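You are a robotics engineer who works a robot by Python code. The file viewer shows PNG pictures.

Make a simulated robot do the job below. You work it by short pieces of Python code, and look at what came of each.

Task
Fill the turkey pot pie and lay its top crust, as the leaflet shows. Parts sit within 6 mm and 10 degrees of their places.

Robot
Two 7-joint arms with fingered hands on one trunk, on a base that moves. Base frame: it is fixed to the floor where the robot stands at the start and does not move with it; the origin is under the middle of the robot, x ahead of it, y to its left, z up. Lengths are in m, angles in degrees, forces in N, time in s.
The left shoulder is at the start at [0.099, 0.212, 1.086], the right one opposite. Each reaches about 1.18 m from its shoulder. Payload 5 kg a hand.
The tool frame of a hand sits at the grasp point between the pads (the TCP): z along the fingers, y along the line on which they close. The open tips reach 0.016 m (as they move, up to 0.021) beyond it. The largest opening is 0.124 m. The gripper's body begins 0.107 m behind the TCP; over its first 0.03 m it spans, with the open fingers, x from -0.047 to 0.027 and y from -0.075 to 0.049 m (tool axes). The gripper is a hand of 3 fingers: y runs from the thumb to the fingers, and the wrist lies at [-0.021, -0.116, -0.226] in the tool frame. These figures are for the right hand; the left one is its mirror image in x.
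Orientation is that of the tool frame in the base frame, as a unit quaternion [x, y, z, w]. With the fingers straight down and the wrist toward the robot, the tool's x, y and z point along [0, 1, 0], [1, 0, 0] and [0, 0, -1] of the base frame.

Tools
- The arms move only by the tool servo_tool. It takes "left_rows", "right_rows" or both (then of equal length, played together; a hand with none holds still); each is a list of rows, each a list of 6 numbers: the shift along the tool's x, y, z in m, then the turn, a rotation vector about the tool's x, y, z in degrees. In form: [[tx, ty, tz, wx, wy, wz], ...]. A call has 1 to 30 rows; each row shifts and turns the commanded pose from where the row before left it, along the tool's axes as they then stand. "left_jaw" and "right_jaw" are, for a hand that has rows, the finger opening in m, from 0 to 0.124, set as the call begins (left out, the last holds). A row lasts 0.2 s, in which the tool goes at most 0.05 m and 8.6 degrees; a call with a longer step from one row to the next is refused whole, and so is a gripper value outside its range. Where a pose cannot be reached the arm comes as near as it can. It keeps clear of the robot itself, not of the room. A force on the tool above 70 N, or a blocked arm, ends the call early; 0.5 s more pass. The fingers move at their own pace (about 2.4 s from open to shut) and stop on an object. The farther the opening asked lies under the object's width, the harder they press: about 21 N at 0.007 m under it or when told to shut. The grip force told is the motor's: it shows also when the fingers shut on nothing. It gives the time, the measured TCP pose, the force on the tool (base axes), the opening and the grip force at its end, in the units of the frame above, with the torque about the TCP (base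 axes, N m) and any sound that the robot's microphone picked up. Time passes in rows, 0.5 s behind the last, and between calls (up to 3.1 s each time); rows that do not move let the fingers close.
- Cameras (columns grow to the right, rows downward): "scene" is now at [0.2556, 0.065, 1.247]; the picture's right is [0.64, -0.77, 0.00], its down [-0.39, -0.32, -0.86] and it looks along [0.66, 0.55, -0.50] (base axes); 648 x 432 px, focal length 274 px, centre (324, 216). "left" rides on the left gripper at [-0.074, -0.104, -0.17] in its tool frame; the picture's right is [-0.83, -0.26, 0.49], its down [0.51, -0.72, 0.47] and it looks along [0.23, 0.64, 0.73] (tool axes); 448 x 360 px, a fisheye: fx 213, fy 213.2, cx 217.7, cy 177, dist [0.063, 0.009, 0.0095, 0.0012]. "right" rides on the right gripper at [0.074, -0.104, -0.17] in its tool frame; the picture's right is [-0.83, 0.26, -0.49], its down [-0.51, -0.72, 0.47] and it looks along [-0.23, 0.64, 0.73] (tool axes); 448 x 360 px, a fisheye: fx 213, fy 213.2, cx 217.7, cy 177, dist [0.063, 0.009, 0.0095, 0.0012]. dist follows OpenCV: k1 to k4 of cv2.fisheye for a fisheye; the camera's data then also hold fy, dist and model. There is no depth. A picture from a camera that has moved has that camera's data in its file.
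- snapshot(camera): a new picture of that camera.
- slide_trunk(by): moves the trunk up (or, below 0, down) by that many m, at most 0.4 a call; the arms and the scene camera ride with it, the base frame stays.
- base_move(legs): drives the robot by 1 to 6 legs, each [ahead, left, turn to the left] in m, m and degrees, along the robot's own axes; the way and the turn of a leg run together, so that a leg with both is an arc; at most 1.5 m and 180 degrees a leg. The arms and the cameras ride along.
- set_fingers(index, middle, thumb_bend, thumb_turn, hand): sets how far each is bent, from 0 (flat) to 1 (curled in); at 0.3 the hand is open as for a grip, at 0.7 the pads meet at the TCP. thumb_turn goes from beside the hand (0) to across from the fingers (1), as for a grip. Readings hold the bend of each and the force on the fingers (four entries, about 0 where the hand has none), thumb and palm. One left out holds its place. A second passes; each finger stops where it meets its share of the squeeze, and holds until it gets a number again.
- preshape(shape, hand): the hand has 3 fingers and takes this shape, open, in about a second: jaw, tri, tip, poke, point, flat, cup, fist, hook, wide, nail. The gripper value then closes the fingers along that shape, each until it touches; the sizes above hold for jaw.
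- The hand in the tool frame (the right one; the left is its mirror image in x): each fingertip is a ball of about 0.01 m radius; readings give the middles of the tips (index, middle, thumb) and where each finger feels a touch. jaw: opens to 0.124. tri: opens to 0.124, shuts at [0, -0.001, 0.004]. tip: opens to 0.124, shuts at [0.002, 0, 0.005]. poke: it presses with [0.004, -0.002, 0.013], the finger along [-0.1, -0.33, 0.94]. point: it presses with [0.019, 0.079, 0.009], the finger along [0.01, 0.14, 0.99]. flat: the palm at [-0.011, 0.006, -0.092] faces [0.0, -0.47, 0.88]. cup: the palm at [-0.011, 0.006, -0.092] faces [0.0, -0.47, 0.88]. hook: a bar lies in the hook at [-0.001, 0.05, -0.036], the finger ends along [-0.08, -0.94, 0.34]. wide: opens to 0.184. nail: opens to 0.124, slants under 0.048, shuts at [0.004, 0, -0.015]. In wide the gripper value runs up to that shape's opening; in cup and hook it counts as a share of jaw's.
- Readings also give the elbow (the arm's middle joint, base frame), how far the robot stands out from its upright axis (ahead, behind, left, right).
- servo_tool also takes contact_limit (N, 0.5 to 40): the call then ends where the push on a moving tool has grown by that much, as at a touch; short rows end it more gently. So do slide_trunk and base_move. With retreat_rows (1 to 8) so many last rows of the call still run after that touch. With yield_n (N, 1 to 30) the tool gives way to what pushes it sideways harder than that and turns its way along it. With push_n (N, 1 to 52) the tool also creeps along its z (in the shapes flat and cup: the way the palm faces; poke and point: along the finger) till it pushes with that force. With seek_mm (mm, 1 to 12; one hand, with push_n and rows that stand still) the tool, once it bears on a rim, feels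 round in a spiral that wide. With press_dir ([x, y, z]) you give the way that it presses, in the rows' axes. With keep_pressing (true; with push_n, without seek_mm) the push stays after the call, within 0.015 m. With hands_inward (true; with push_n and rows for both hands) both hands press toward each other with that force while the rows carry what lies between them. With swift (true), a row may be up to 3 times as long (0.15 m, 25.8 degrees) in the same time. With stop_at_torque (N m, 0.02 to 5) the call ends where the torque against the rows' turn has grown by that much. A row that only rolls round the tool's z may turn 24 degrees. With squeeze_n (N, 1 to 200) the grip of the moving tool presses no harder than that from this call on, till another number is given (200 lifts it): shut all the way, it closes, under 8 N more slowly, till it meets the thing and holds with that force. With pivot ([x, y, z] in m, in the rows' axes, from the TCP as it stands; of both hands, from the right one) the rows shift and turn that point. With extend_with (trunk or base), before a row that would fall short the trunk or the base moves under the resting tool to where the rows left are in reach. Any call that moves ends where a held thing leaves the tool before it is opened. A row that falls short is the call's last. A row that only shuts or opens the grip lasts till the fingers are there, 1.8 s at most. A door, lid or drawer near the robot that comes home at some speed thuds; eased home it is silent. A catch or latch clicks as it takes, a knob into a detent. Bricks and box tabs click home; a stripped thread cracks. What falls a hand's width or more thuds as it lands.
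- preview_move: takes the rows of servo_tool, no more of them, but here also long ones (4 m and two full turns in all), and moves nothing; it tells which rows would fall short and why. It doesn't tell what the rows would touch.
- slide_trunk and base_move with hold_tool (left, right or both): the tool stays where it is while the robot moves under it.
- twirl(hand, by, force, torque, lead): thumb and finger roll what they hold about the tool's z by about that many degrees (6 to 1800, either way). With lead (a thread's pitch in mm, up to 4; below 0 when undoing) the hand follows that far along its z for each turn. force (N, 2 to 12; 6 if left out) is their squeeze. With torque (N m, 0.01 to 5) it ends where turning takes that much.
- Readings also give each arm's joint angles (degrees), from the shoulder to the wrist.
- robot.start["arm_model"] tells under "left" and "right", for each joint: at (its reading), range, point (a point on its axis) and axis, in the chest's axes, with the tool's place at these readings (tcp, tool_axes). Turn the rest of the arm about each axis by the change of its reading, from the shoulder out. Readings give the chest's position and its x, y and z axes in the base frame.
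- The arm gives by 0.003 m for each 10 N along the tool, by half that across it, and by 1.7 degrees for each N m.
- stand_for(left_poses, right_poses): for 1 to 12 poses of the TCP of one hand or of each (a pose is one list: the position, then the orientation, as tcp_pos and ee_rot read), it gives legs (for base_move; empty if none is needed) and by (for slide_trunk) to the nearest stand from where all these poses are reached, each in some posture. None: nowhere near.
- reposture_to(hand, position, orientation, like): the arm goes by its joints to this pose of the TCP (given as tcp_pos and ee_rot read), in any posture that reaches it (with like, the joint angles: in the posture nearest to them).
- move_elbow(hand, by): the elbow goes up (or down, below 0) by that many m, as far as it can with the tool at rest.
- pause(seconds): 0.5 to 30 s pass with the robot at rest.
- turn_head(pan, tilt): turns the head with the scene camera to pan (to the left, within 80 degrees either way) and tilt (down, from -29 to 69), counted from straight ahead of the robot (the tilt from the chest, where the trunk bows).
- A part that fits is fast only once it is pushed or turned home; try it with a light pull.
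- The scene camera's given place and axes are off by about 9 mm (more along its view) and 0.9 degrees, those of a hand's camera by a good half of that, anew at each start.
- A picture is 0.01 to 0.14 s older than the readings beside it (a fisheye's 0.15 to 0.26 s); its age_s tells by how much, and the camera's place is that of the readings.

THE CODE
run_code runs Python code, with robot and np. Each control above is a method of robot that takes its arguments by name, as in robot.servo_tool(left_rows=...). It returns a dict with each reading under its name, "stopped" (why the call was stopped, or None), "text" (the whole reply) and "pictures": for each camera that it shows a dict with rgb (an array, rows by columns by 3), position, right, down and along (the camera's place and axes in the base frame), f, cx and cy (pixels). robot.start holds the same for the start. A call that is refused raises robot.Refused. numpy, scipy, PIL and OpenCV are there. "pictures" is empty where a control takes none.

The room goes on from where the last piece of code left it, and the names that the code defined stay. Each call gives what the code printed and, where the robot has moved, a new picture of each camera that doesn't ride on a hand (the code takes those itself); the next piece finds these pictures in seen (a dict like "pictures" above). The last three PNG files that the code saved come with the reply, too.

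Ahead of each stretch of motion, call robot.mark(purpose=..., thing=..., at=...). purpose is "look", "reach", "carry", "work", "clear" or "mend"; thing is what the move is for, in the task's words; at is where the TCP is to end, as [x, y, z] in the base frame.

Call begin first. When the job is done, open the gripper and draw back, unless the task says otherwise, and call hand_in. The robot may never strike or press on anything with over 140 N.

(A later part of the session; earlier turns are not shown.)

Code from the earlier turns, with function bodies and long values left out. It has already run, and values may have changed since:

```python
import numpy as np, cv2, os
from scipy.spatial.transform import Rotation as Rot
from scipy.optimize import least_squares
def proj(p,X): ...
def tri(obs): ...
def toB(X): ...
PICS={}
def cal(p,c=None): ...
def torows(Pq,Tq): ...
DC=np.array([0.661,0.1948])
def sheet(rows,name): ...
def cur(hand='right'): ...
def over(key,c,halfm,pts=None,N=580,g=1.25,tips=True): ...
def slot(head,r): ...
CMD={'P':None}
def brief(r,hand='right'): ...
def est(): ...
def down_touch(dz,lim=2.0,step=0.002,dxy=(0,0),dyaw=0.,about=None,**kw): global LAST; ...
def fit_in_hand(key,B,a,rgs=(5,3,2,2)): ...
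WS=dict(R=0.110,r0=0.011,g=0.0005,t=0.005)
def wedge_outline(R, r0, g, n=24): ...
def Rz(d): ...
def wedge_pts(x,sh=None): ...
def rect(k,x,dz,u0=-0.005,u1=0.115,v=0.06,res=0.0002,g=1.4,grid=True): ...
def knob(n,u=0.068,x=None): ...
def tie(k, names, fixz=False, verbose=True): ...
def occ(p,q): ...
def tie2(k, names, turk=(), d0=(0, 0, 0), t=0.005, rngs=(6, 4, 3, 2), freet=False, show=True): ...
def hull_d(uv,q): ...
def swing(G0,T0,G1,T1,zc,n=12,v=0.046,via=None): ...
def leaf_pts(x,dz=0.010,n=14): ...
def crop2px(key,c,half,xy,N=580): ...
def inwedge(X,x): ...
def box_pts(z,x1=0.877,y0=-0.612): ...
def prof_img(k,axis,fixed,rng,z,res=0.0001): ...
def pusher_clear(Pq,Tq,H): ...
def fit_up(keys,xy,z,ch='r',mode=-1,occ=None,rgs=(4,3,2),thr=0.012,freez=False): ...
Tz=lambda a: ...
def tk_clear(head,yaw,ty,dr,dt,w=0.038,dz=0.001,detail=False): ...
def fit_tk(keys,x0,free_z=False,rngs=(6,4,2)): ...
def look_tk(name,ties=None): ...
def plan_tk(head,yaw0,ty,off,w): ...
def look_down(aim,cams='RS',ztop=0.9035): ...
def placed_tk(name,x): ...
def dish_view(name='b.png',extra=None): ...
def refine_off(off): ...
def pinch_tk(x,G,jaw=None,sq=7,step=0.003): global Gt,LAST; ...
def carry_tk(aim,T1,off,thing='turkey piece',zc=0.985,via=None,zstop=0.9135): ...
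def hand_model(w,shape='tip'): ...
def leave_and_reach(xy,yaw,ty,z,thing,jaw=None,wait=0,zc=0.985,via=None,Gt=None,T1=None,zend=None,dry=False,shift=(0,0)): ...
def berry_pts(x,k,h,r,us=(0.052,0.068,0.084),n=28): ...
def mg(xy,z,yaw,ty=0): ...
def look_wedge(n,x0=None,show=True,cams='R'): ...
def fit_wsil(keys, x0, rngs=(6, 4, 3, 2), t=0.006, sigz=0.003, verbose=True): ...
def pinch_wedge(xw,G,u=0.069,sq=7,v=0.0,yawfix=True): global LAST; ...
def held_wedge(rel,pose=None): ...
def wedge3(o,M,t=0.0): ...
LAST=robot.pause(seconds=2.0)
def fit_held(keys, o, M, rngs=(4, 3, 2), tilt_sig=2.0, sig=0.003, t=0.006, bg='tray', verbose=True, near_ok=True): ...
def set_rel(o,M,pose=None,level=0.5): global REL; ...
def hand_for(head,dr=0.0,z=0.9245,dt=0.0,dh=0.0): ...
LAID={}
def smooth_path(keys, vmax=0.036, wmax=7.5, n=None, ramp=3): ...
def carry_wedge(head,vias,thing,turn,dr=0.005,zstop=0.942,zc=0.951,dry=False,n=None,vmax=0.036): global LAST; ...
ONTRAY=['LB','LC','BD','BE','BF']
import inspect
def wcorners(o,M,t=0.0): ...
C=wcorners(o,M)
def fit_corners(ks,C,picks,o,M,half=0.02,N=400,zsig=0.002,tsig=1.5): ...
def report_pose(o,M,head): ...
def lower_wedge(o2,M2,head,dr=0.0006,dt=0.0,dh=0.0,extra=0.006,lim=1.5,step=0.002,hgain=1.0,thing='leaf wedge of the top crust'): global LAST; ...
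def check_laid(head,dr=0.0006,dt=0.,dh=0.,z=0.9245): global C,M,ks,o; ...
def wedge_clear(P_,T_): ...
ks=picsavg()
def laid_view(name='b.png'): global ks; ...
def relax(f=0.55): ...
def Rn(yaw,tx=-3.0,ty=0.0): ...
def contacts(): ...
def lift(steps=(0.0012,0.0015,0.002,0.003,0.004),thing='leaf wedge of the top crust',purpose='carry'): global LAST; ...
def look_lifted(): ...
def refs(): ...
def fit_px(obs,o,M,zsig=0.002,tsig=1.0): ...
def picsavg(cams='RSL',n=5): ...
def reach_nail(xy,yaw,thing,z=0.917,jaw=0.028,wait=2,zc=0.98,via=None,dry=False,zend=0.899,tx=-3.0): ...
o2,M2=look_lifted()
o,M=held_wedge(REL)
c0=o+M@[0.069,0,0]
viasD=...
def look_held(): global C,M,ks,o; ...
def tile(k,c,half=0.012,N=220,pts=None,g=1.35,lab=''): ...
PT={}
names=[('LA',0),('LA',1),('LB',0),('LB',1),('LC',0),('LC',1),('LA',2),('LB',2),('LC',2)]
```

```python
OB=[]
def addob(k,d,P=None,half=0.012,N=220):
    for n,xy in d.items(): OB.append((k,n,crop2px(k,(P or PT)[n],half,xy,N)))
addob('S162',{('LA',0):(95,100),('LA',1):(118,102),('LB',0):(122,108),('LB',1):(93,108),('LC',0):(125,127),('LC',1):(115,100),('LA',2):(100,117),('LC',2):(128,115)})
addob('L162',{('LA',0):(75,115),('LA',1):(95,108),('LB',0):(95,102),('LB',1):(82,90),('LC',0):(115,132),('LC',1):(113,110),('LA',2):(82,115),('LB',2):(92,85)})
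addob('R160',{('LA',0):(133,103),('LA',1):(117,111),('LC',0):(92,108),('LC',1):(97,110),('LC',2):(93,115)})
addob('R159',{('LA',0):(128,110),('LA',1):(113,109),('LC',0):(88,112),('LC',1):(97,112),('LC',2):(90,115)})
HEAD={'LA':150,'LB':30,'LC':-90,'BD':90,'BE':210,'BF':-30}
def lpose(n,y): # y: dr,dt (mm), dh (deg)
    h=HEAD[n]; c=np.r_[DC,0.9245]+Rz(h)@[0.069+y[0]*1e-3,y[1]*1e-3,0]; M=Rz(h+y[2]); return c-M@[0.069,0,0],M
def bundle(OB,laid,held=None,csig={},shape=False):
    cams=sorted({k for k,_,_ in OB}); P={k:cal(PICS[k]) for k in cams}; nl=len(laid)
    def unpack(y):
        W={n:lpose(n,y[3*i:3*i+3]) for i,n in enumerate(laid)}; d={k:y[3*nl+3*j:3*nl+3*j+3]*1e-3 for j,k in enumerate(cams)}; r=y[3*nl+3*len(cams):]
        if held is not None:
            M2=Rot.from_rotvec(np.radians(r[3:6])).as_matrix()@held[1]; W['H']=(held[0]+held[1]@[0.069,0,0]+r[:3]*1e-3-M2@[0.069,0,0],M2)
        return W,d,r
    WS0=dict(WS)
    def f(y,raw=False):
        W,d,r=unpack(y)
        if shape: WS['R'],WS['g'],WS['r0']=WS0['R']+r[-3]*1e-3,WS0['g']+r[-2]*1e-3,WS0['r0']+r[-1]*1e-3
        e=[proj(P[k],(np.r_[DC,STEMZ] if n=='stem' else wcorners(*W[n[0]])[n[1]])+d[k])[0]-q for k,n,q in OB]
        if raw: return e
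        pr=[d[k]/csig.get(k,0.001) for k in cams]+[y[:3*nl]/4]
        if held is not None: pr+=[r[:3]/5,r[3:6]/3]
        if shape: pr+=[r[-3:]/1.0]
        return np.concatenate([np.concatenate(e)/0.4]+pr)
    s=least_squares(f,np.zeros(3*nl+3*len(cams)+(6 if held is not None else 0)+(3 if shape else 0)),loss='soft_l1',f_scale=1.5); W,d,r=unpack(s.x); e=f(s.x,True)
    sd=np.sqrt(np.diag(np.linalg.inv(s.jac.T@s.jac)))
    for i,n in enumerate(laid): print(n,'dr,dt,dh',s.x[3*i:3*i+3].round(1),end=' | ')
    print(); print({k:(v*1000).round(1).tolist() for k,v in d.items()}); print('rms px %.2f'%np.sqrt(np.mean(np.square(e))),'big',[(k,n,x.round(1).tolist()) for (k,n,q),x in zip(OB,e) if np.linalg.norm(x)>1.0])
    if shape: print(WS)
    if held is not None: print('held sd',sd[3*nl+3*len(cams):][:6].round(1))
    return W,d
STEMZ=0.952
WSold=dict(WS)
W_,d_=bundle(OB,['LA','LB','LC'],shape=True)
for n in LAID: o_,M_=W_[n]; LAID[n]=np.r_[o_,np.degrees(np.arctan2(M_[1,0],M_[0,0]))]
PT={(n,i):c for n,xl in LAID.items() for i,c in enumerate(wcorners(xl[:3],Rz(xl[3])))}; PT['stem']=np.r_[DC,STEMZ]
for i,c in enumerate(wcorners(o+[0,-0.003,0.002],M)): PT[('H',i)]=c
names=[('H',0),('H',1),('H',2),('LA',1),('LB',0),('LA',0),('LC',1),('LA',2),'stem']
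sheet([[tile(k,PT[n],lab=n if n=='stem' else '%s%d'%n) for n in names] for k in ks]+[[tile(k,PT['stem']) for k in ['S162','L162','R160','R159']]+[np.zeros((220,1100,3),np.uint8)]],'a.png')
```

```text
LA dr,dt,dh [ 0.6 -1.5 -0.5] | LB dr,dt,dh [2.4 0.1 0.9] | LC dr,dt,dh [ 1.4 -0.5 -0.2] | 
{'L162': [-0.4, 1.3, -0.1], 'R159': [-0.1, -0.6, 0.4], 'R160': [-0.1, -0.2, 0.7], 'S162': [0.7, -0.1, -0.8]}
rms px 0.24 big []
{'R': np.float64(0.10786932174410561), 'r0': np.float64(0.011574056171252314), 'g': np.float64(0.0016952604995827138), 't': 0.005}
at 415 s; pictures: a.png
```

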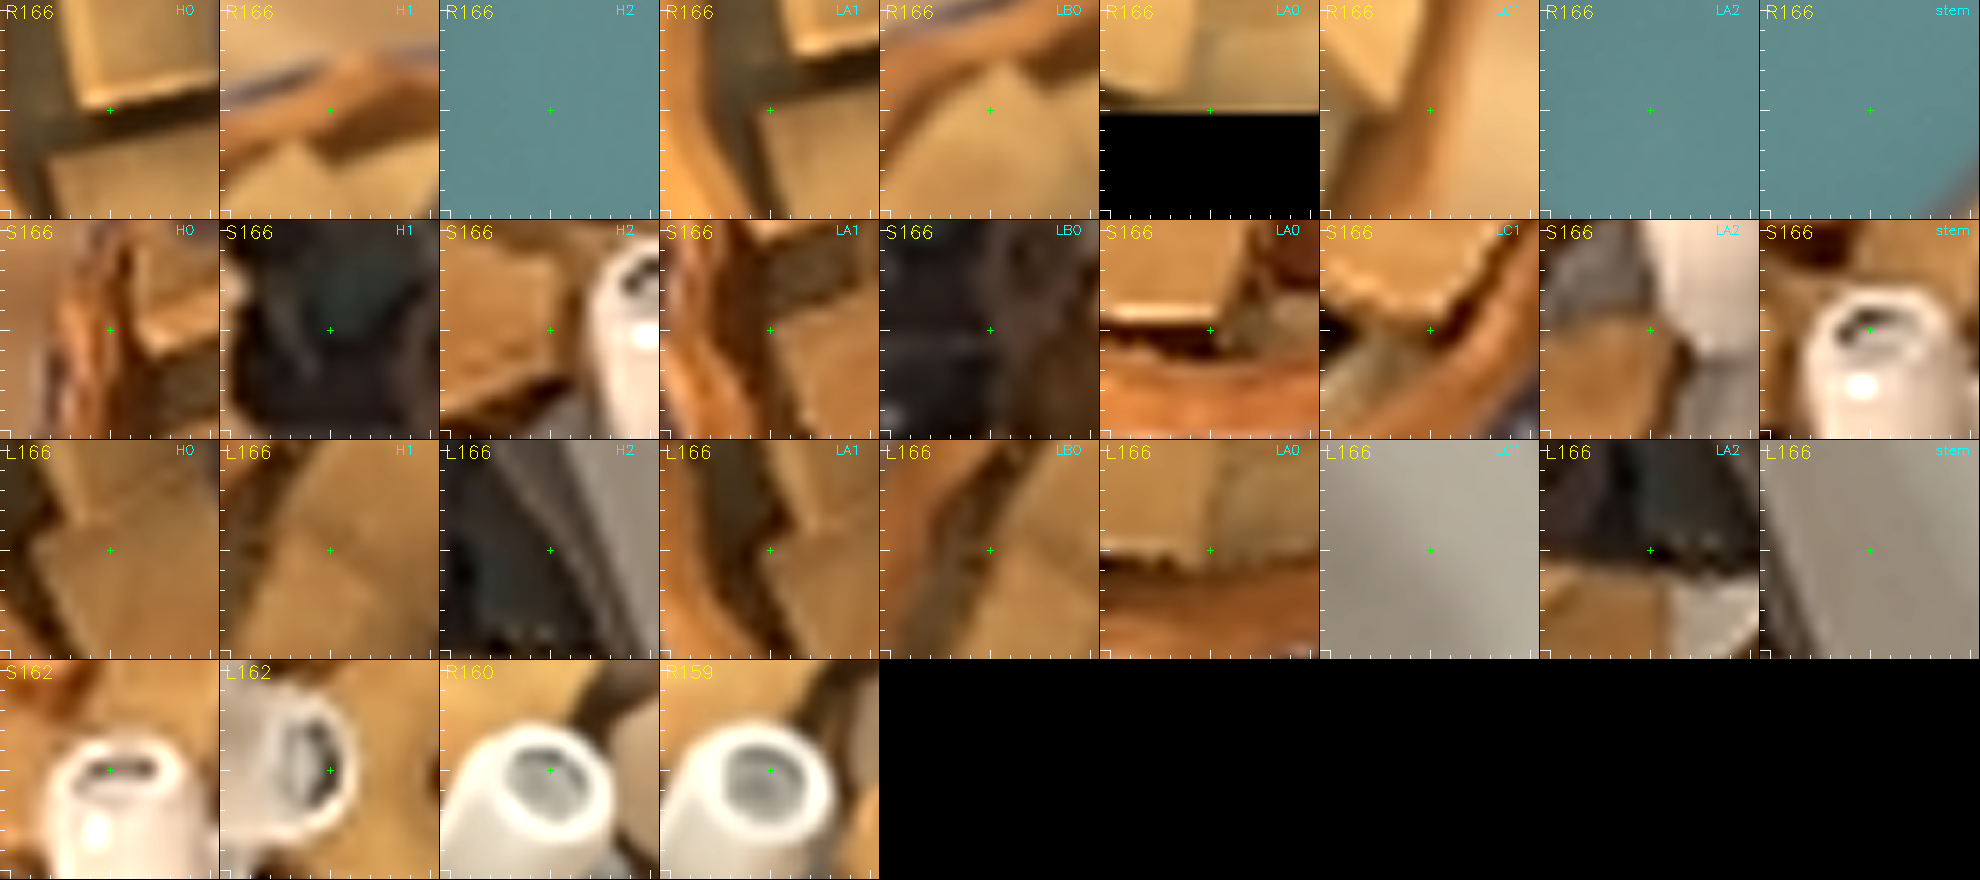

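```python
st={'S162':(115,118),'L162':(92,105),'R160':(108,125),'R159':(105,122)}; ob=[]
for k,xy in st.items():
    p=dict(cal(PICS[k])); q=crop2px(k,PT['stem'],0.012,xy,220); p['position']=p['position']-d_[k]; ob.append((p,*q))
STEM,e=tri(ob); print('stem',STEM.round(4),e)
src=inspect.getsource(bundle).replace("np.r_[DC,STEMZ]","STEM"); exec(src); BUNDLE_SRC=src
OB0=list(OB)
addob(ks[0],{('H',0):(93,97),('H',1):(73,140),('LA',1):(98,113),('LA',0):(78,97),('LC',1):(78,105)})
addob(ks[1],{('H',0):(150,110),('H',2):(112,82),('LA',1):(115,98),('LA',0):(120,85),('LC',1):(118,85),('LA',2):(110,102),'stem':(118,110)})
addob(ks[2],{('H',0):(92,83),('H',1):(80,95),('LA',1):(100,108),('LB',0):(112,105),('LA',0):(105,112)})
W_,dd=bundle(OB,['LA','LB','LC'],held=(o,M),csig={k:0.003 for k in ks}); o2,M2=W_['H']; report_pose(o2,M2,90); report_pose(o,M,90)
for k in ks: PICS[k+'t']=dict(PICS[k]); PICS[k+'t']['position']=PICS[k]['position']-dd[k]
X=np.vstack([wedge3(o2,M2)[0],wcorners(o2,M2),refs()])
sheet([[over(k+'t',o+M@[0.055,0,0],0.08,X,N=660,tips=False) for k in ks]],'a.png')
```

```text
stem [0.6618 0.1948 0.9502] [array([ 0.2, -0.1]), array([-0.2,  0.1]), array([ 0.1, -0.5]), array([0.1, 0.2])]
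LA dr,dt,dh [ 0.5 -1.7 -0.4] | LB dr,dt,dh [ 2.6 -0.2  0.9] | LC dr,dt,dh [ 1.5 -0.2 -0.2] | 
{'L162': [-0.7, 1.3, -0.3], 'L166': [-0.2, 0.6, 0.1], 'R159': [-0.4, -0.5, 0.3], 'R160': [-0.4, -0.2, 0.6], 'R166': [0.7, -0.5, -5.1], 'S162': [0.6, -0.1, -0.9], 'S166': [2.9, 0.4, -1.0]}
rms px 0.27 big []
held sd [0.7 0.7 0.8 1.  0.6 0.3]
knob dr 2.3 dt -3.0 mm, z 0.9400, dh 0.77, normal (radial,tang) deg [ 3.3 -0.5]
knob dr 5.6 dt -0.1 mm, z 0.9416, dh 0.36, normal (radial,tang) deg [-0.  -0.1]
at 415 s; pictures: a.png
```

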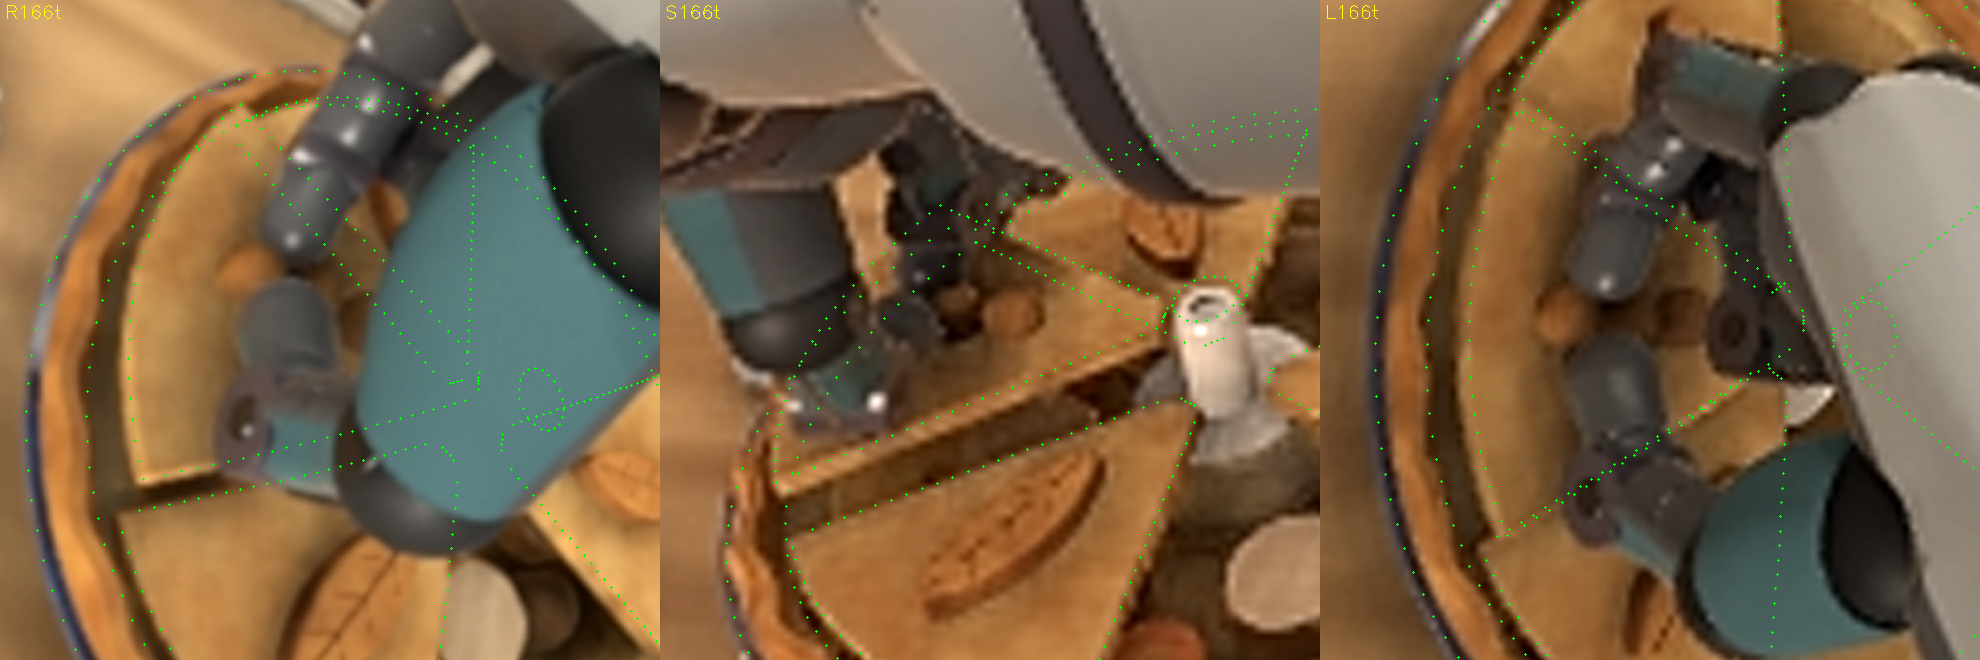

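```python
def gaps(o_,M_):
    X,N,I=wedge3(o_,M_); out={}
    for n,xl in LAID.items():
        L=(X-xl[:3])@Rz(xl[3])
        for sg in (1,-1):
            dd=L[:,0]*-0.5+sg*L[:,1]*np.sqrt(3)/2+WS['g']; al=L[:,0]*np.sqrt(3)/2+sg*L[:,1]*0.5
            for e in (0,1):
                m=(I==e)
                if abs(dd[m]).max()<0.012 and al[m].min()>0: out[n]=(round(dd[m][0]*1000,1),round(dd[m][-1]*1000,1))
    out['crimp']=round((0.111-np.linalg.norm(X[I==2,:2]-DC,axis=1).max())*1000,1); out['stem']=round((np.linalg.norm(X[I==3,:2]-STEM[:2],axis=1).min()-0.0078)*1000,1); return out
def lower_wedge(o2,M2,head,dr=0.0006,dt=0.0,dh=0.0,extra=0.006,lim=1.5,step=0.002,hgain=1.0,lev=0.0,thing='leaf wedge of the top crust'):
    global LAST
    P0,T0=est(); c=o2+M2@[0.069,0,0]; tgt=slot(head,0.069+dr)+(Rz(head)@[0,dt,0])[:2]; dxy=tgt-c[:2]
    h=np.degrees(np.arctan2(M2[1,0],M2[0,0])); dyaw=-((h-head-dh+180)%360-180)*hgain; dz=c[2]-0.9245+extra; about=REL[0]+REL[1]@[0.069,0,0]
    tl=np.cross(M2[:,2],[0,0,1])*lev; print('dxy',(dxy*1000).round(1),'dyaw %.2f dz %.1f'%(dyaw,dz*1000),'tilt',np.degrees(tl).round(1))
    zs=np.r_[0.0005,0.0015,np.arange(0.0015+step,dz+step/2,step)]; Pq=[P0];Tq=[T0]
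    for i,z in enumerate(zs):
        f=[0.65,1][min(i,1)]; T_=Rz(dyaw*f)@Rot.from_rotvec(tl*f).as_matrix()@T0; Pq.append(P0+T0@about-T_@about+np.r_[dxy*f,-z]); Tq.append(T_)
    robot.mark(purpose='carry',thing=thing,at=toB(Pq[-1]+[0,0,extra]).tolist())
    LAST=robot.servo_tool(right_rows=torows(Pq,Tq),contact_limit=lim); brief(LAST); contacts()
    CMD['P']=Pq[-1].copy(); CMD['T']=Tq[-1].copy(); CMD['zfree']=True
    print('sank mm %.1f of %.1f'%((P0[2]-cur()[0][2])*1000,(dz-extra)*1000))
print('now',gaps(o2,M2)); print('aim',gaps(*lpose('BD',[1.2,-1.4,0.3])))
lower_wedge(o2,M2,90,dr=0.0013,dt=-0.0014,dh=0.3,lev=0.7,thing='berry wedge of the top crust')
check_laid(90,0.0013,-0.0014,0.3)
```

```text
now {'LA': (np.float64(7.1), np.float64(5.1)), 'LB': (np.float64(3.3), np.float64(2.9)), 'crimp': np.float64(-0.6), 'stem': np.float64(6.2)}
aim {'LA': (np.float64(4.8), np.float64(3.6)), 'LB': (np.float64(4.4), np.float64(3.4)), 'crimp': np.float64(1.3), 'stem': np.float64(5.0)}
dxy [-1.6 -1. ] dyaw -0.47 dz 21.5 tilt [ 2.3 -0.4  0. ]
t 417.0 stop stopped in row 9 (right hand): the force on the tool changed P [0.665  0.2706 0.927 ] rd [0.6657 0.2695 0.9267] yaw -3.2 F [ 0.1 -0.4  0.1] w 0.0049 ff [6.9, 0.0, 0.0, 0.0, 6.3, 0.0] q [120, 2, -97, 100, 49, -90, 104]
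    ['right_fingertips: [[0.0058, 0.0094, -0.0145], [-0.012, -0.0025, -0.0711], [0.0027, -0.0164, -0.0162]]', 'right_touch: [[0.0067, 0.0038, -0.0068], -, [0.0046, -0.0102, -0.0066]]']
dist 0.026 centre z [np.float64(0.9423), np.float64(0.9425)] contact - centre (x,y tool; down) mm [[0.9, -5.6, 7.9], [1.9, 6.2, 9.2]]
sank mm 13.6 of 15.5
R167 [-1.2 -0.1 -1.1] (36, 30) | S167 [-8.8 -4.6 -0. ] (11, 0) | (not used) L167 [ 0.2 -0.6 -0. ] (53, 0) |
at 417 s; pictures: scene, a.png, b.png
```

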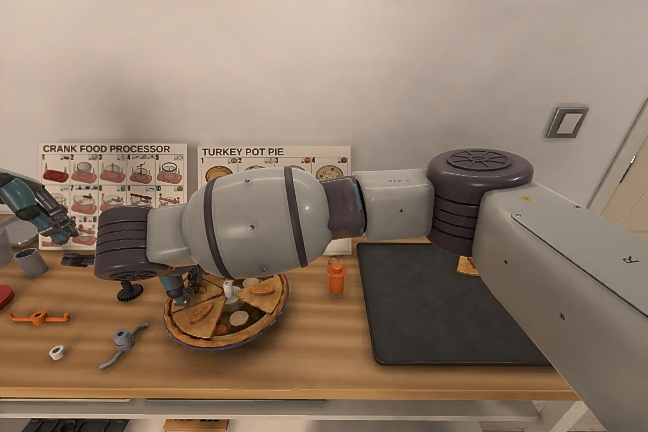

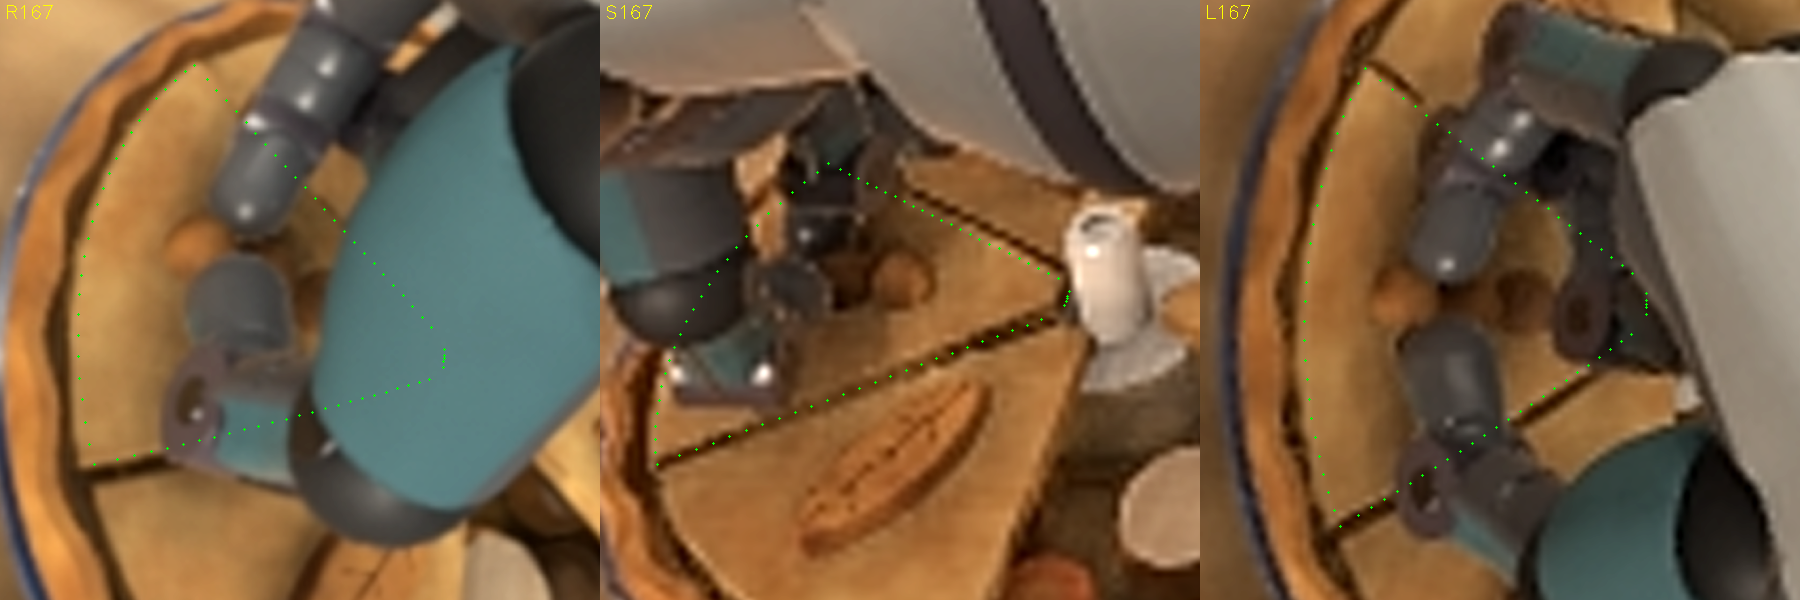

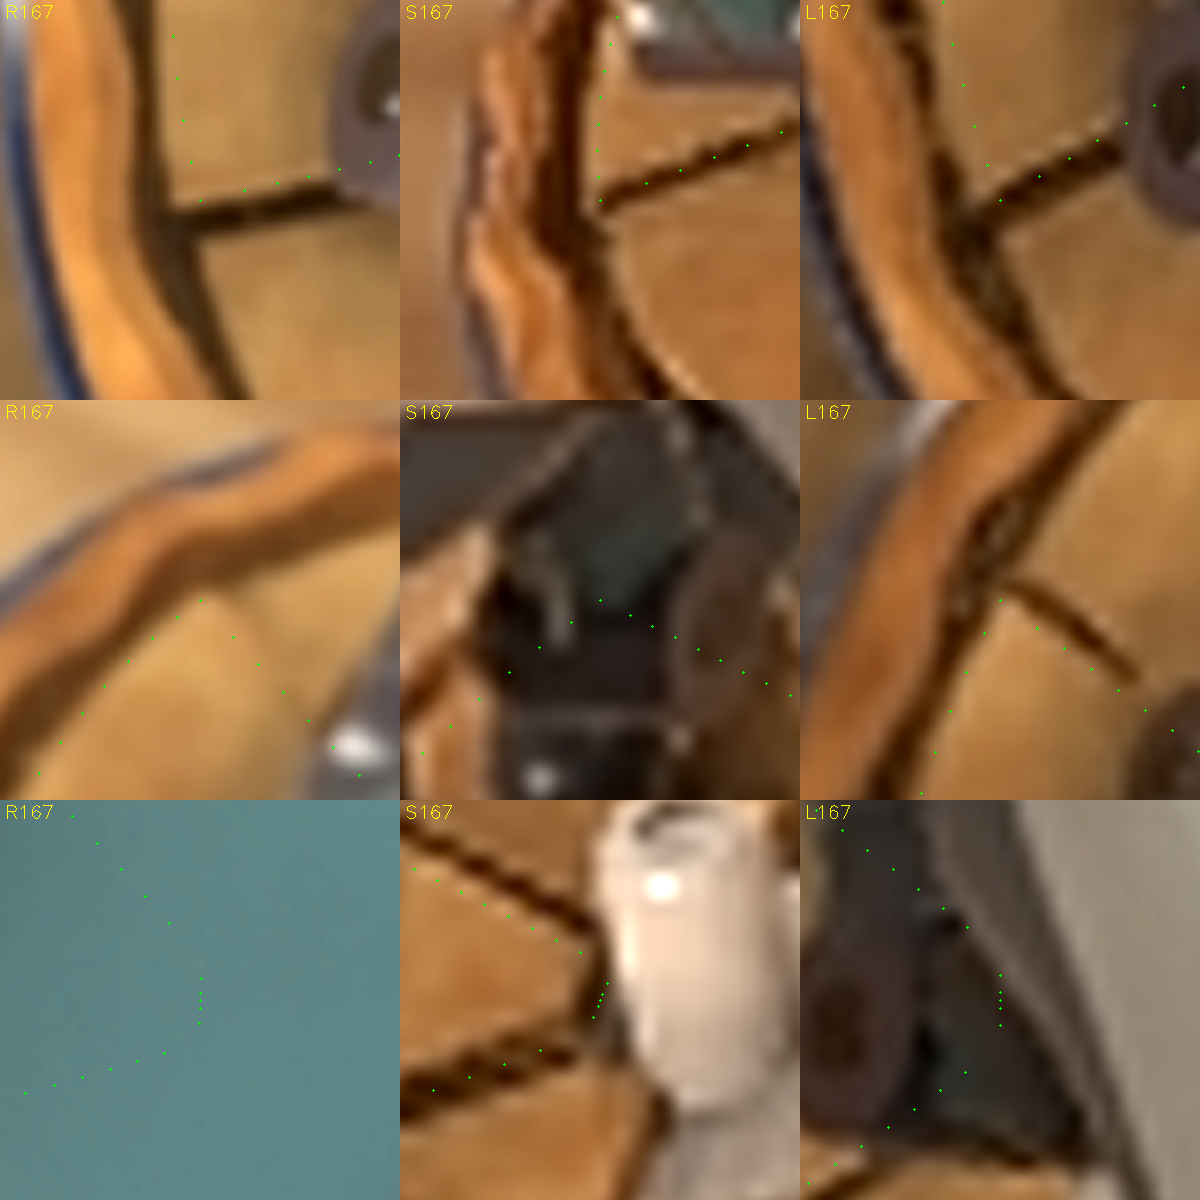

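```python
robot.mark(purpose='carry',thing='berry wedge of the top crust',at=toB(est()[0]+[-0.0004,-0.0018,-0.0015]).tolist())
z0=cur()[0][2]; down_touch(0.0045,lim=2.0,step=0.0015,dxy=(-0.0004,-0.0018)); contacts(); print('sank',(z0-cur()[0][2])*1000)
check_laid(90,0.0013,-0.0014,0.3)
```

```text
t 418.3 stop stopped in row 3 (right hand): the force on the tool changed P [0.6643 0.2679 0.9249] rd [0.6634 0.2678 0.9254] yaw -3.2 F [0.1 0.5 1.4] w 0.0049 ff [7.4, 0.0, 0.0, 0.1, 6.7, 0.0] q [119, 2, -97, 100, 49, -90, 104]
    ['right_fingertips: [[0.0064, 0.0107, -0.0145], [-0.012, -0.0025, -0.0711], [0.0027, -0.0164, -0.0162]]', 'right_touch: [[0.0059, 0.0044, -0.0073], -, [0.005, -0.0094, -0.0075]]']
dist 0.0274 centre z [np.float64(0.9402), np.float64(0.9403)] contact - centre (x,y tool; down) mm [[-0.5, -6.3, 7.5], [2.3, 7.0, 8.2]]
sank 2.178443433080268
R168 [-0.5  1.6 -0.8] (35, 28) | S168 [-3.6 -1.6 -0. ] (13, 0) | (not used) L168 [ 0.3 -0.6 -0. ] (54, 0) |
at 418 s; pictures: scene, a.png, b.png
```

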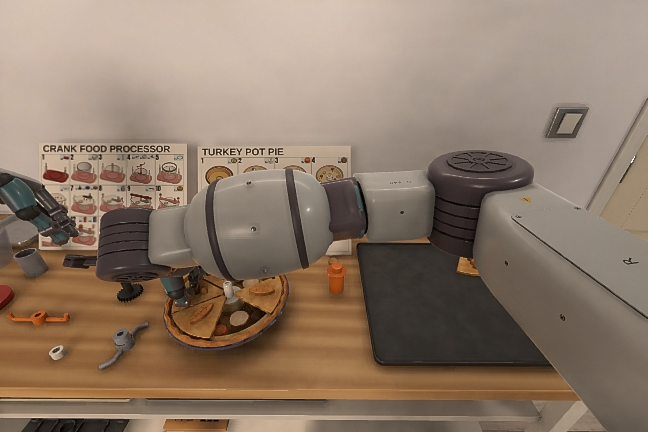

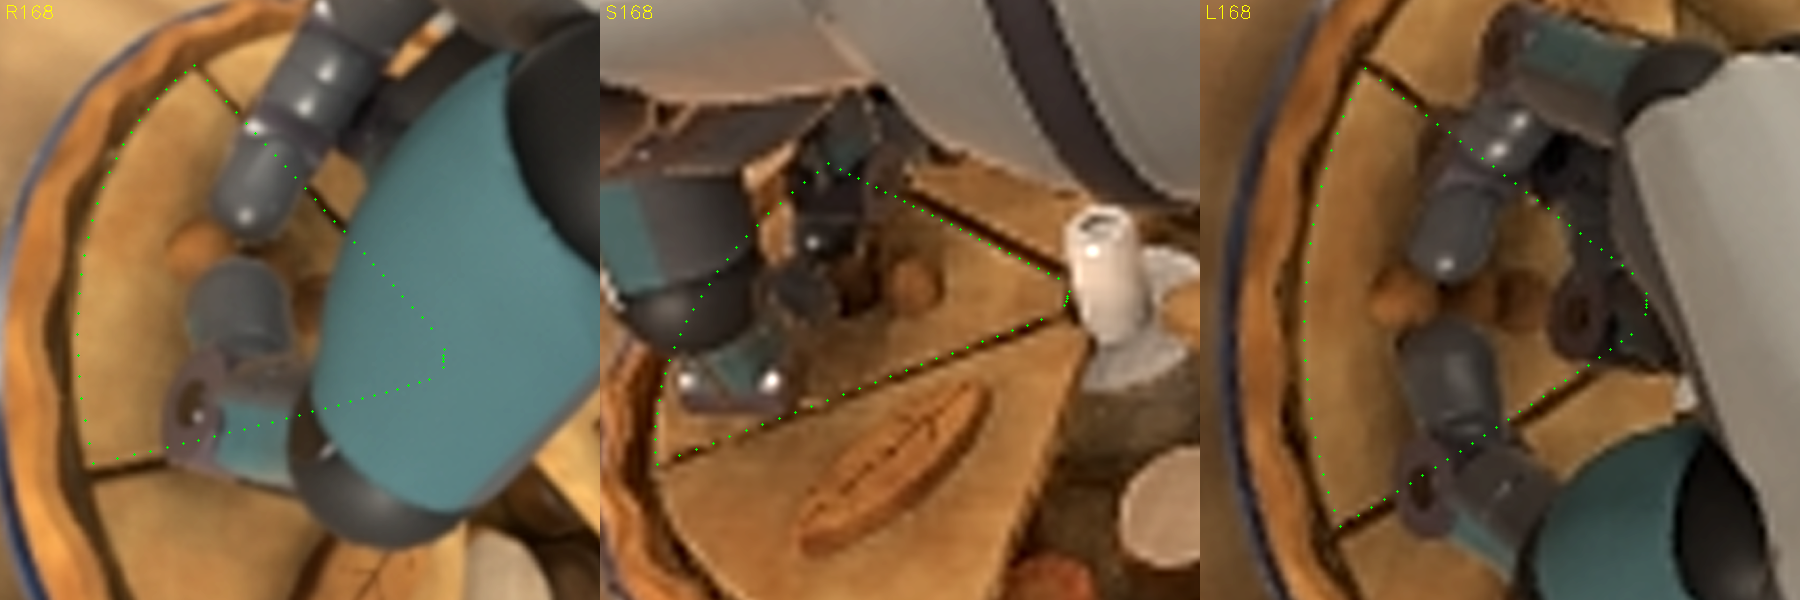

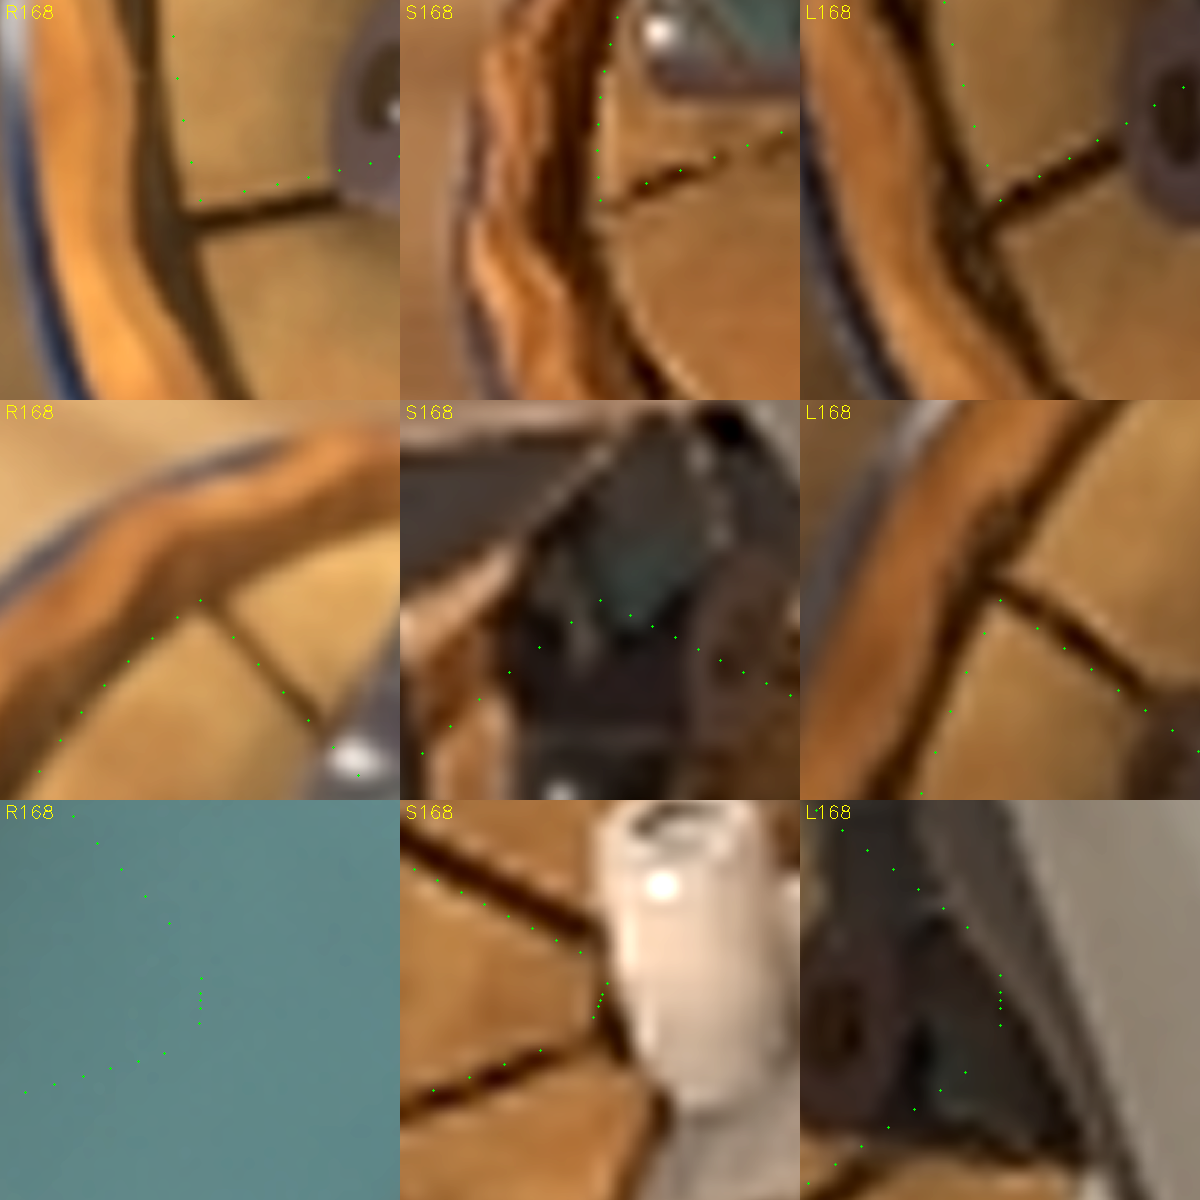

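```python
o_,M_=lpose('BD',[1.5,-1.0,0.3]); LAID['BD']=np.r_[o_,90.3]
reach_nail(knob('BE',0.076)[:2],89,'berry wedge of the top crust',via=(0.69,-0.04),zc=0.992,z=0.918,wait=3)
laid_view()
WSfit=dict(WS); WS.update(WSold)
xw,G,k=look_wedge('BE'); relax()
```

```text
rows 21 pusher 21.0 funnel 30.2
rows 25 t 424.6 stop  P [ 0.7888 -0.3966  0.9063] rd [ 0.7873 -0.3992  0.9072] yaw 88.8 F [ 0.2  0.1 -0.9] w 0.0275 ff [0.0, 0.0, 0.0, 0.1, 0.0, 0.1] q [112, 56, -87, 70, 127, -77, -82]
    ['right_fingertips: [[0.0031, 0.0233, -0.0137], [-0.0123, -0.0037, -0.057], [0.0025, -0.0254, -0.0163]]']
    err mm [ 0.9 -2.5  0.3] deg [ 0.03  0.17 -0.24]
S169 [-3.6 -2.5  0. ] (74, 0) | (not used) L169 [-0.4 -1.6 -0. ] (88, 0) | 
wedge [  0.8625  -0.3974   0.8879 178.5645] [(40, 0.22)]
G [ 0.786  -0.3984  0.9212] yaw 88.8 G in wedge (u,v,h) mm [76.4  2.9 33.3] yaw - across 0.2
relax mm [ 0.  -2.1  0. ]
at 425 s; pictures: scene, b.png, a.png
```

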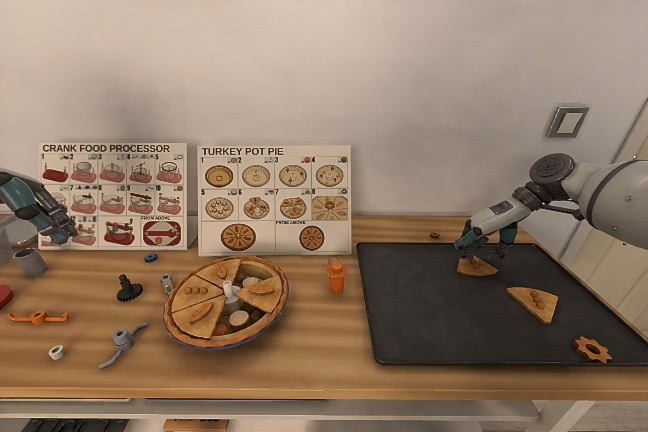

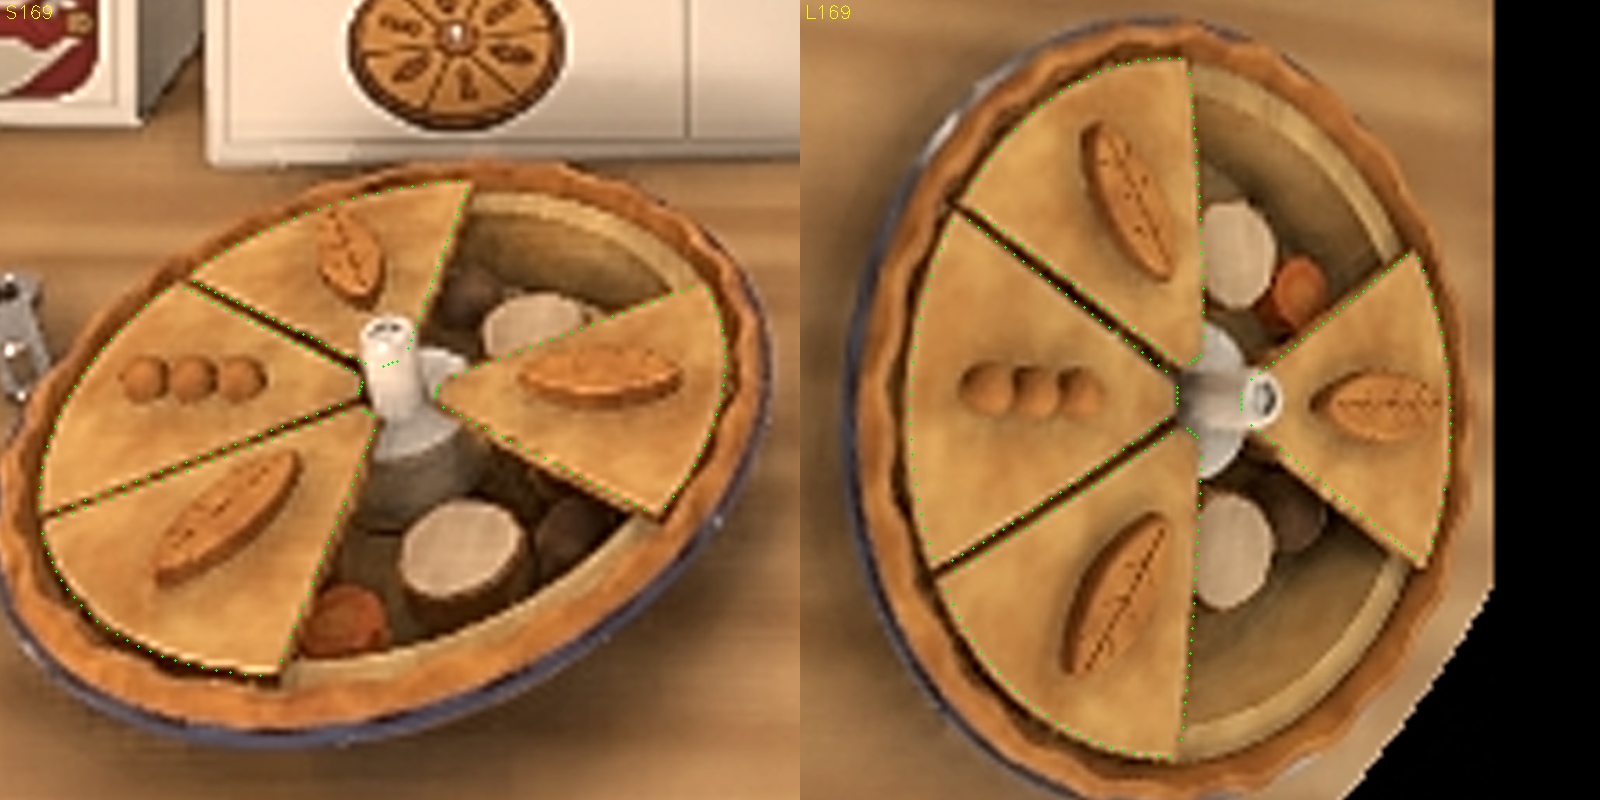

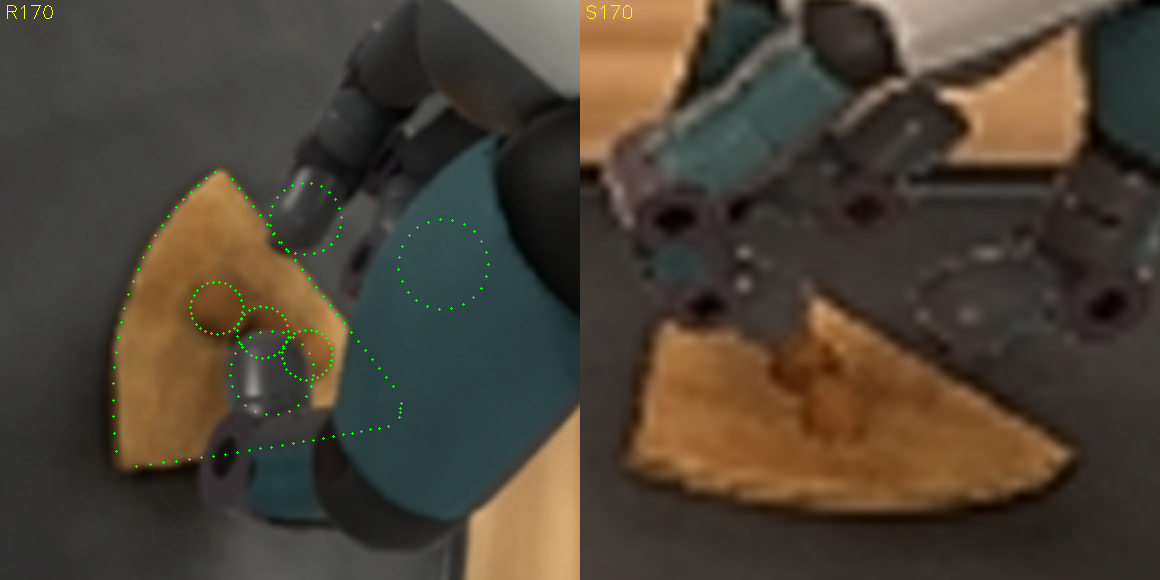

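```python
pinch_wedge(xw,G-relax(0.45),u=0.0755,v=-0.0025); contacts()
xw,G,k=look_wedge('BE',xw)
Pc,Tc=cur(); print(Pc.round(4)); set_rel(xw[:3],Rz(xw[3])); print(REL[0].round(4))
```

```text
relax mm [ 0.  -1.7  0. ]
t 426.6 stop stopped in row 7 (right hand): the force on the tool changed P [ 0.7903 -0.3898  0.8868] rd [ 0.7887 -0.3926  0.8866] yaw 88.7 F [-0.1  0.4 -0.1] w 0.0278 ff [0.1, 0.0, 0.1, 0.0, 0.6, 0.0] q [110, 56, -86, 70, 126, -76, -82]
    ['right_fingertips: [[0.0031, 0.0233, -0.0137], [-0.0123, -0.0037, -0.057], [0.0025, -0.0254, -0.0163]]', 'right_touch: [-, -, [0.0031, -0.0244, -0.006]]']
t 429.2 stop  P [ 0.7874 -0.3899  0.8866] rd [ 0.7878 -0.3922  0.8867] yaw 88.6 F [ 1.  -0.9  2.5] w 0.0049 ff [6.3, 0.0, 0.0, 0.1, 6.8, 0.0] q [110, 56, -86, 70, 126, -76, -82]
    ['right_fingertips: [[0.0061, 0.0096, -0.0137], [-0.0119, -0.003, -0.0689], [0.0032, -0.0168, -0.0157]]', 'right_touch: [[0.009, 0.0042, -0.0107], -, [0.0042, -0.0098, -0.0067]]']
dist 0.0266 centre z [np.float64(0.9008), np.float64(0.9015)] contact - centre (x,y tool; down) mm [[2.9, -5.4, 3.3], [1.0, 7.0, 8.6]]
wedge [  0.8593  -0.3933   0.8888 180.8722] [(31, 0.18)]
G [ 0.7827 -0.3941  0.9012] yaw 88.6 G in wedge (u,v,h) mm [76.7 -0.4 12.4] yaw - across -2.2
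[ 0.7874 -0.3899  0.8866]
[-0.072  -0.0016 -0.0024]
at 429 s; pictures: scene, a.png
```

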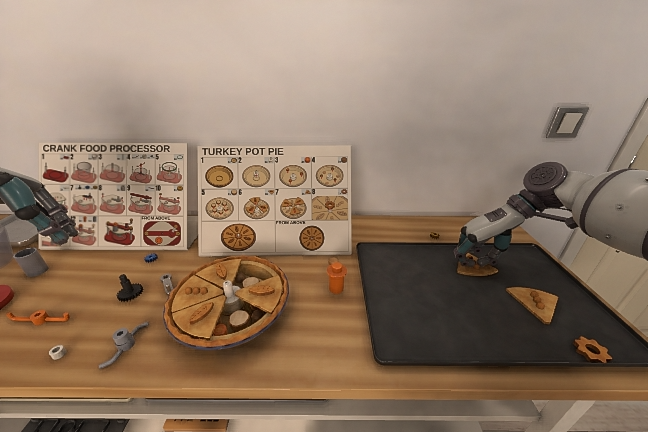

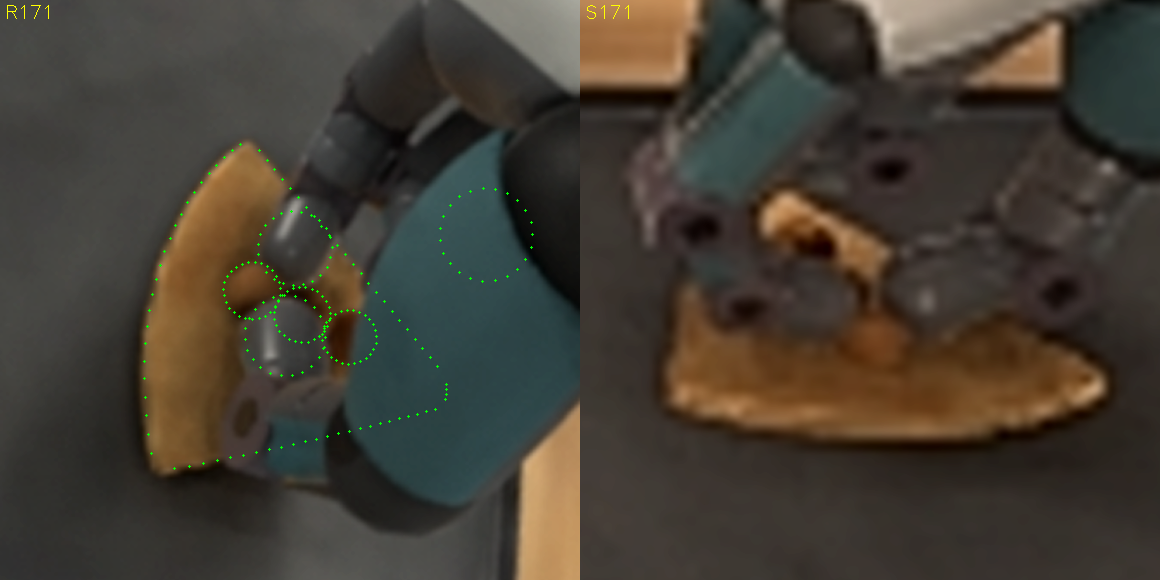

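```python
lift(thing='berry wedge of the top crust'); o2,M2=look_lifted()
if LAST['stopped'] is None and 'right_touch' in LAST:
    ONTRAY.remove('BE'); set_rel(o2,M2)
    o,M=held_wedge(REL); c0=o+M@[0.069,0,0]; print(c0, slot(210,0.0735))
    viasE=[(c0[0]-0.006,c0[1]+0.011,0.919,0.02),(0.745,-0.32,0.94,0.12),(0.65,-0.12,0.955,0.5),(0.606,0.03,0.957,0.85),(0.596,0.135,0.954,0.99)]
    carry_wedge(210,viasE,'berry wedge of the top crust',29,dr=0.0045,zstop=0.945,n=26,dry=True)
```

```text
t 430.7 stop  P [ 0.7894 -0.3905  0.8967] rd [ 0.7884 -0.3923  0.8959] yaw 88.7 F [-0.2 -0.2 -0.3] w 0.0041 ff [3.1, 0.1, 0.1, 0.1, 2.8, 0.0] q [111, 56, -86, 70, 126, -77, -82]
    ['right_fingertips: [[0.0061, 0.0096, -0.0137], [-0.0121, -0.0038, -0.0659], [0.0032, -0.0168, -0.0157]]', 'right_touch: [[0.0065, 0.0038, -0.0082], -, [0.0049, -0.0095, -0.0067]]']
dist 0.0266 centre z [np.float64(0.9108), np.float64(0.9115)] contact - centre (x,y tool; down) mm [[0.4, -5.8, 5.8], [1.7, 7.3, 8.6]]
shift mm [-0.  -0.7 -0.4] rot deg [-0.4 -1.8  0.1] [(31, 0.27)]
[ 0.7923 -0.3957  0.8984] [0.5973 0.158 ]
rows 26 max acc 0.24 {'wall': np.float64(7.0), 'stem': np.float64(6.5), 'pusher': np.float64(35.0), 'tray': np.float64(12.2), 'LA': np.float64(16.6), 'LC': np.float64(12.3), 'LB': np.float64(59.9), 'BD': np.float64(48.2), 'BF': np.float64(76.2), 'leaflet': np.float64(133.4), 'trayrim': np.float64(53.1)} hand/pusher 73.0 hand/funnel 54.6
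max step 0.029 turn 2.0
every row is in reach
right fingertips at the last pose, as now bent (base frame): [[0.441, 0.875, 0.957], [0.466, 0.88, 1.008], [0.465, 0.861, 0.957]]
at 431 s; pictures: scene, a.png
```

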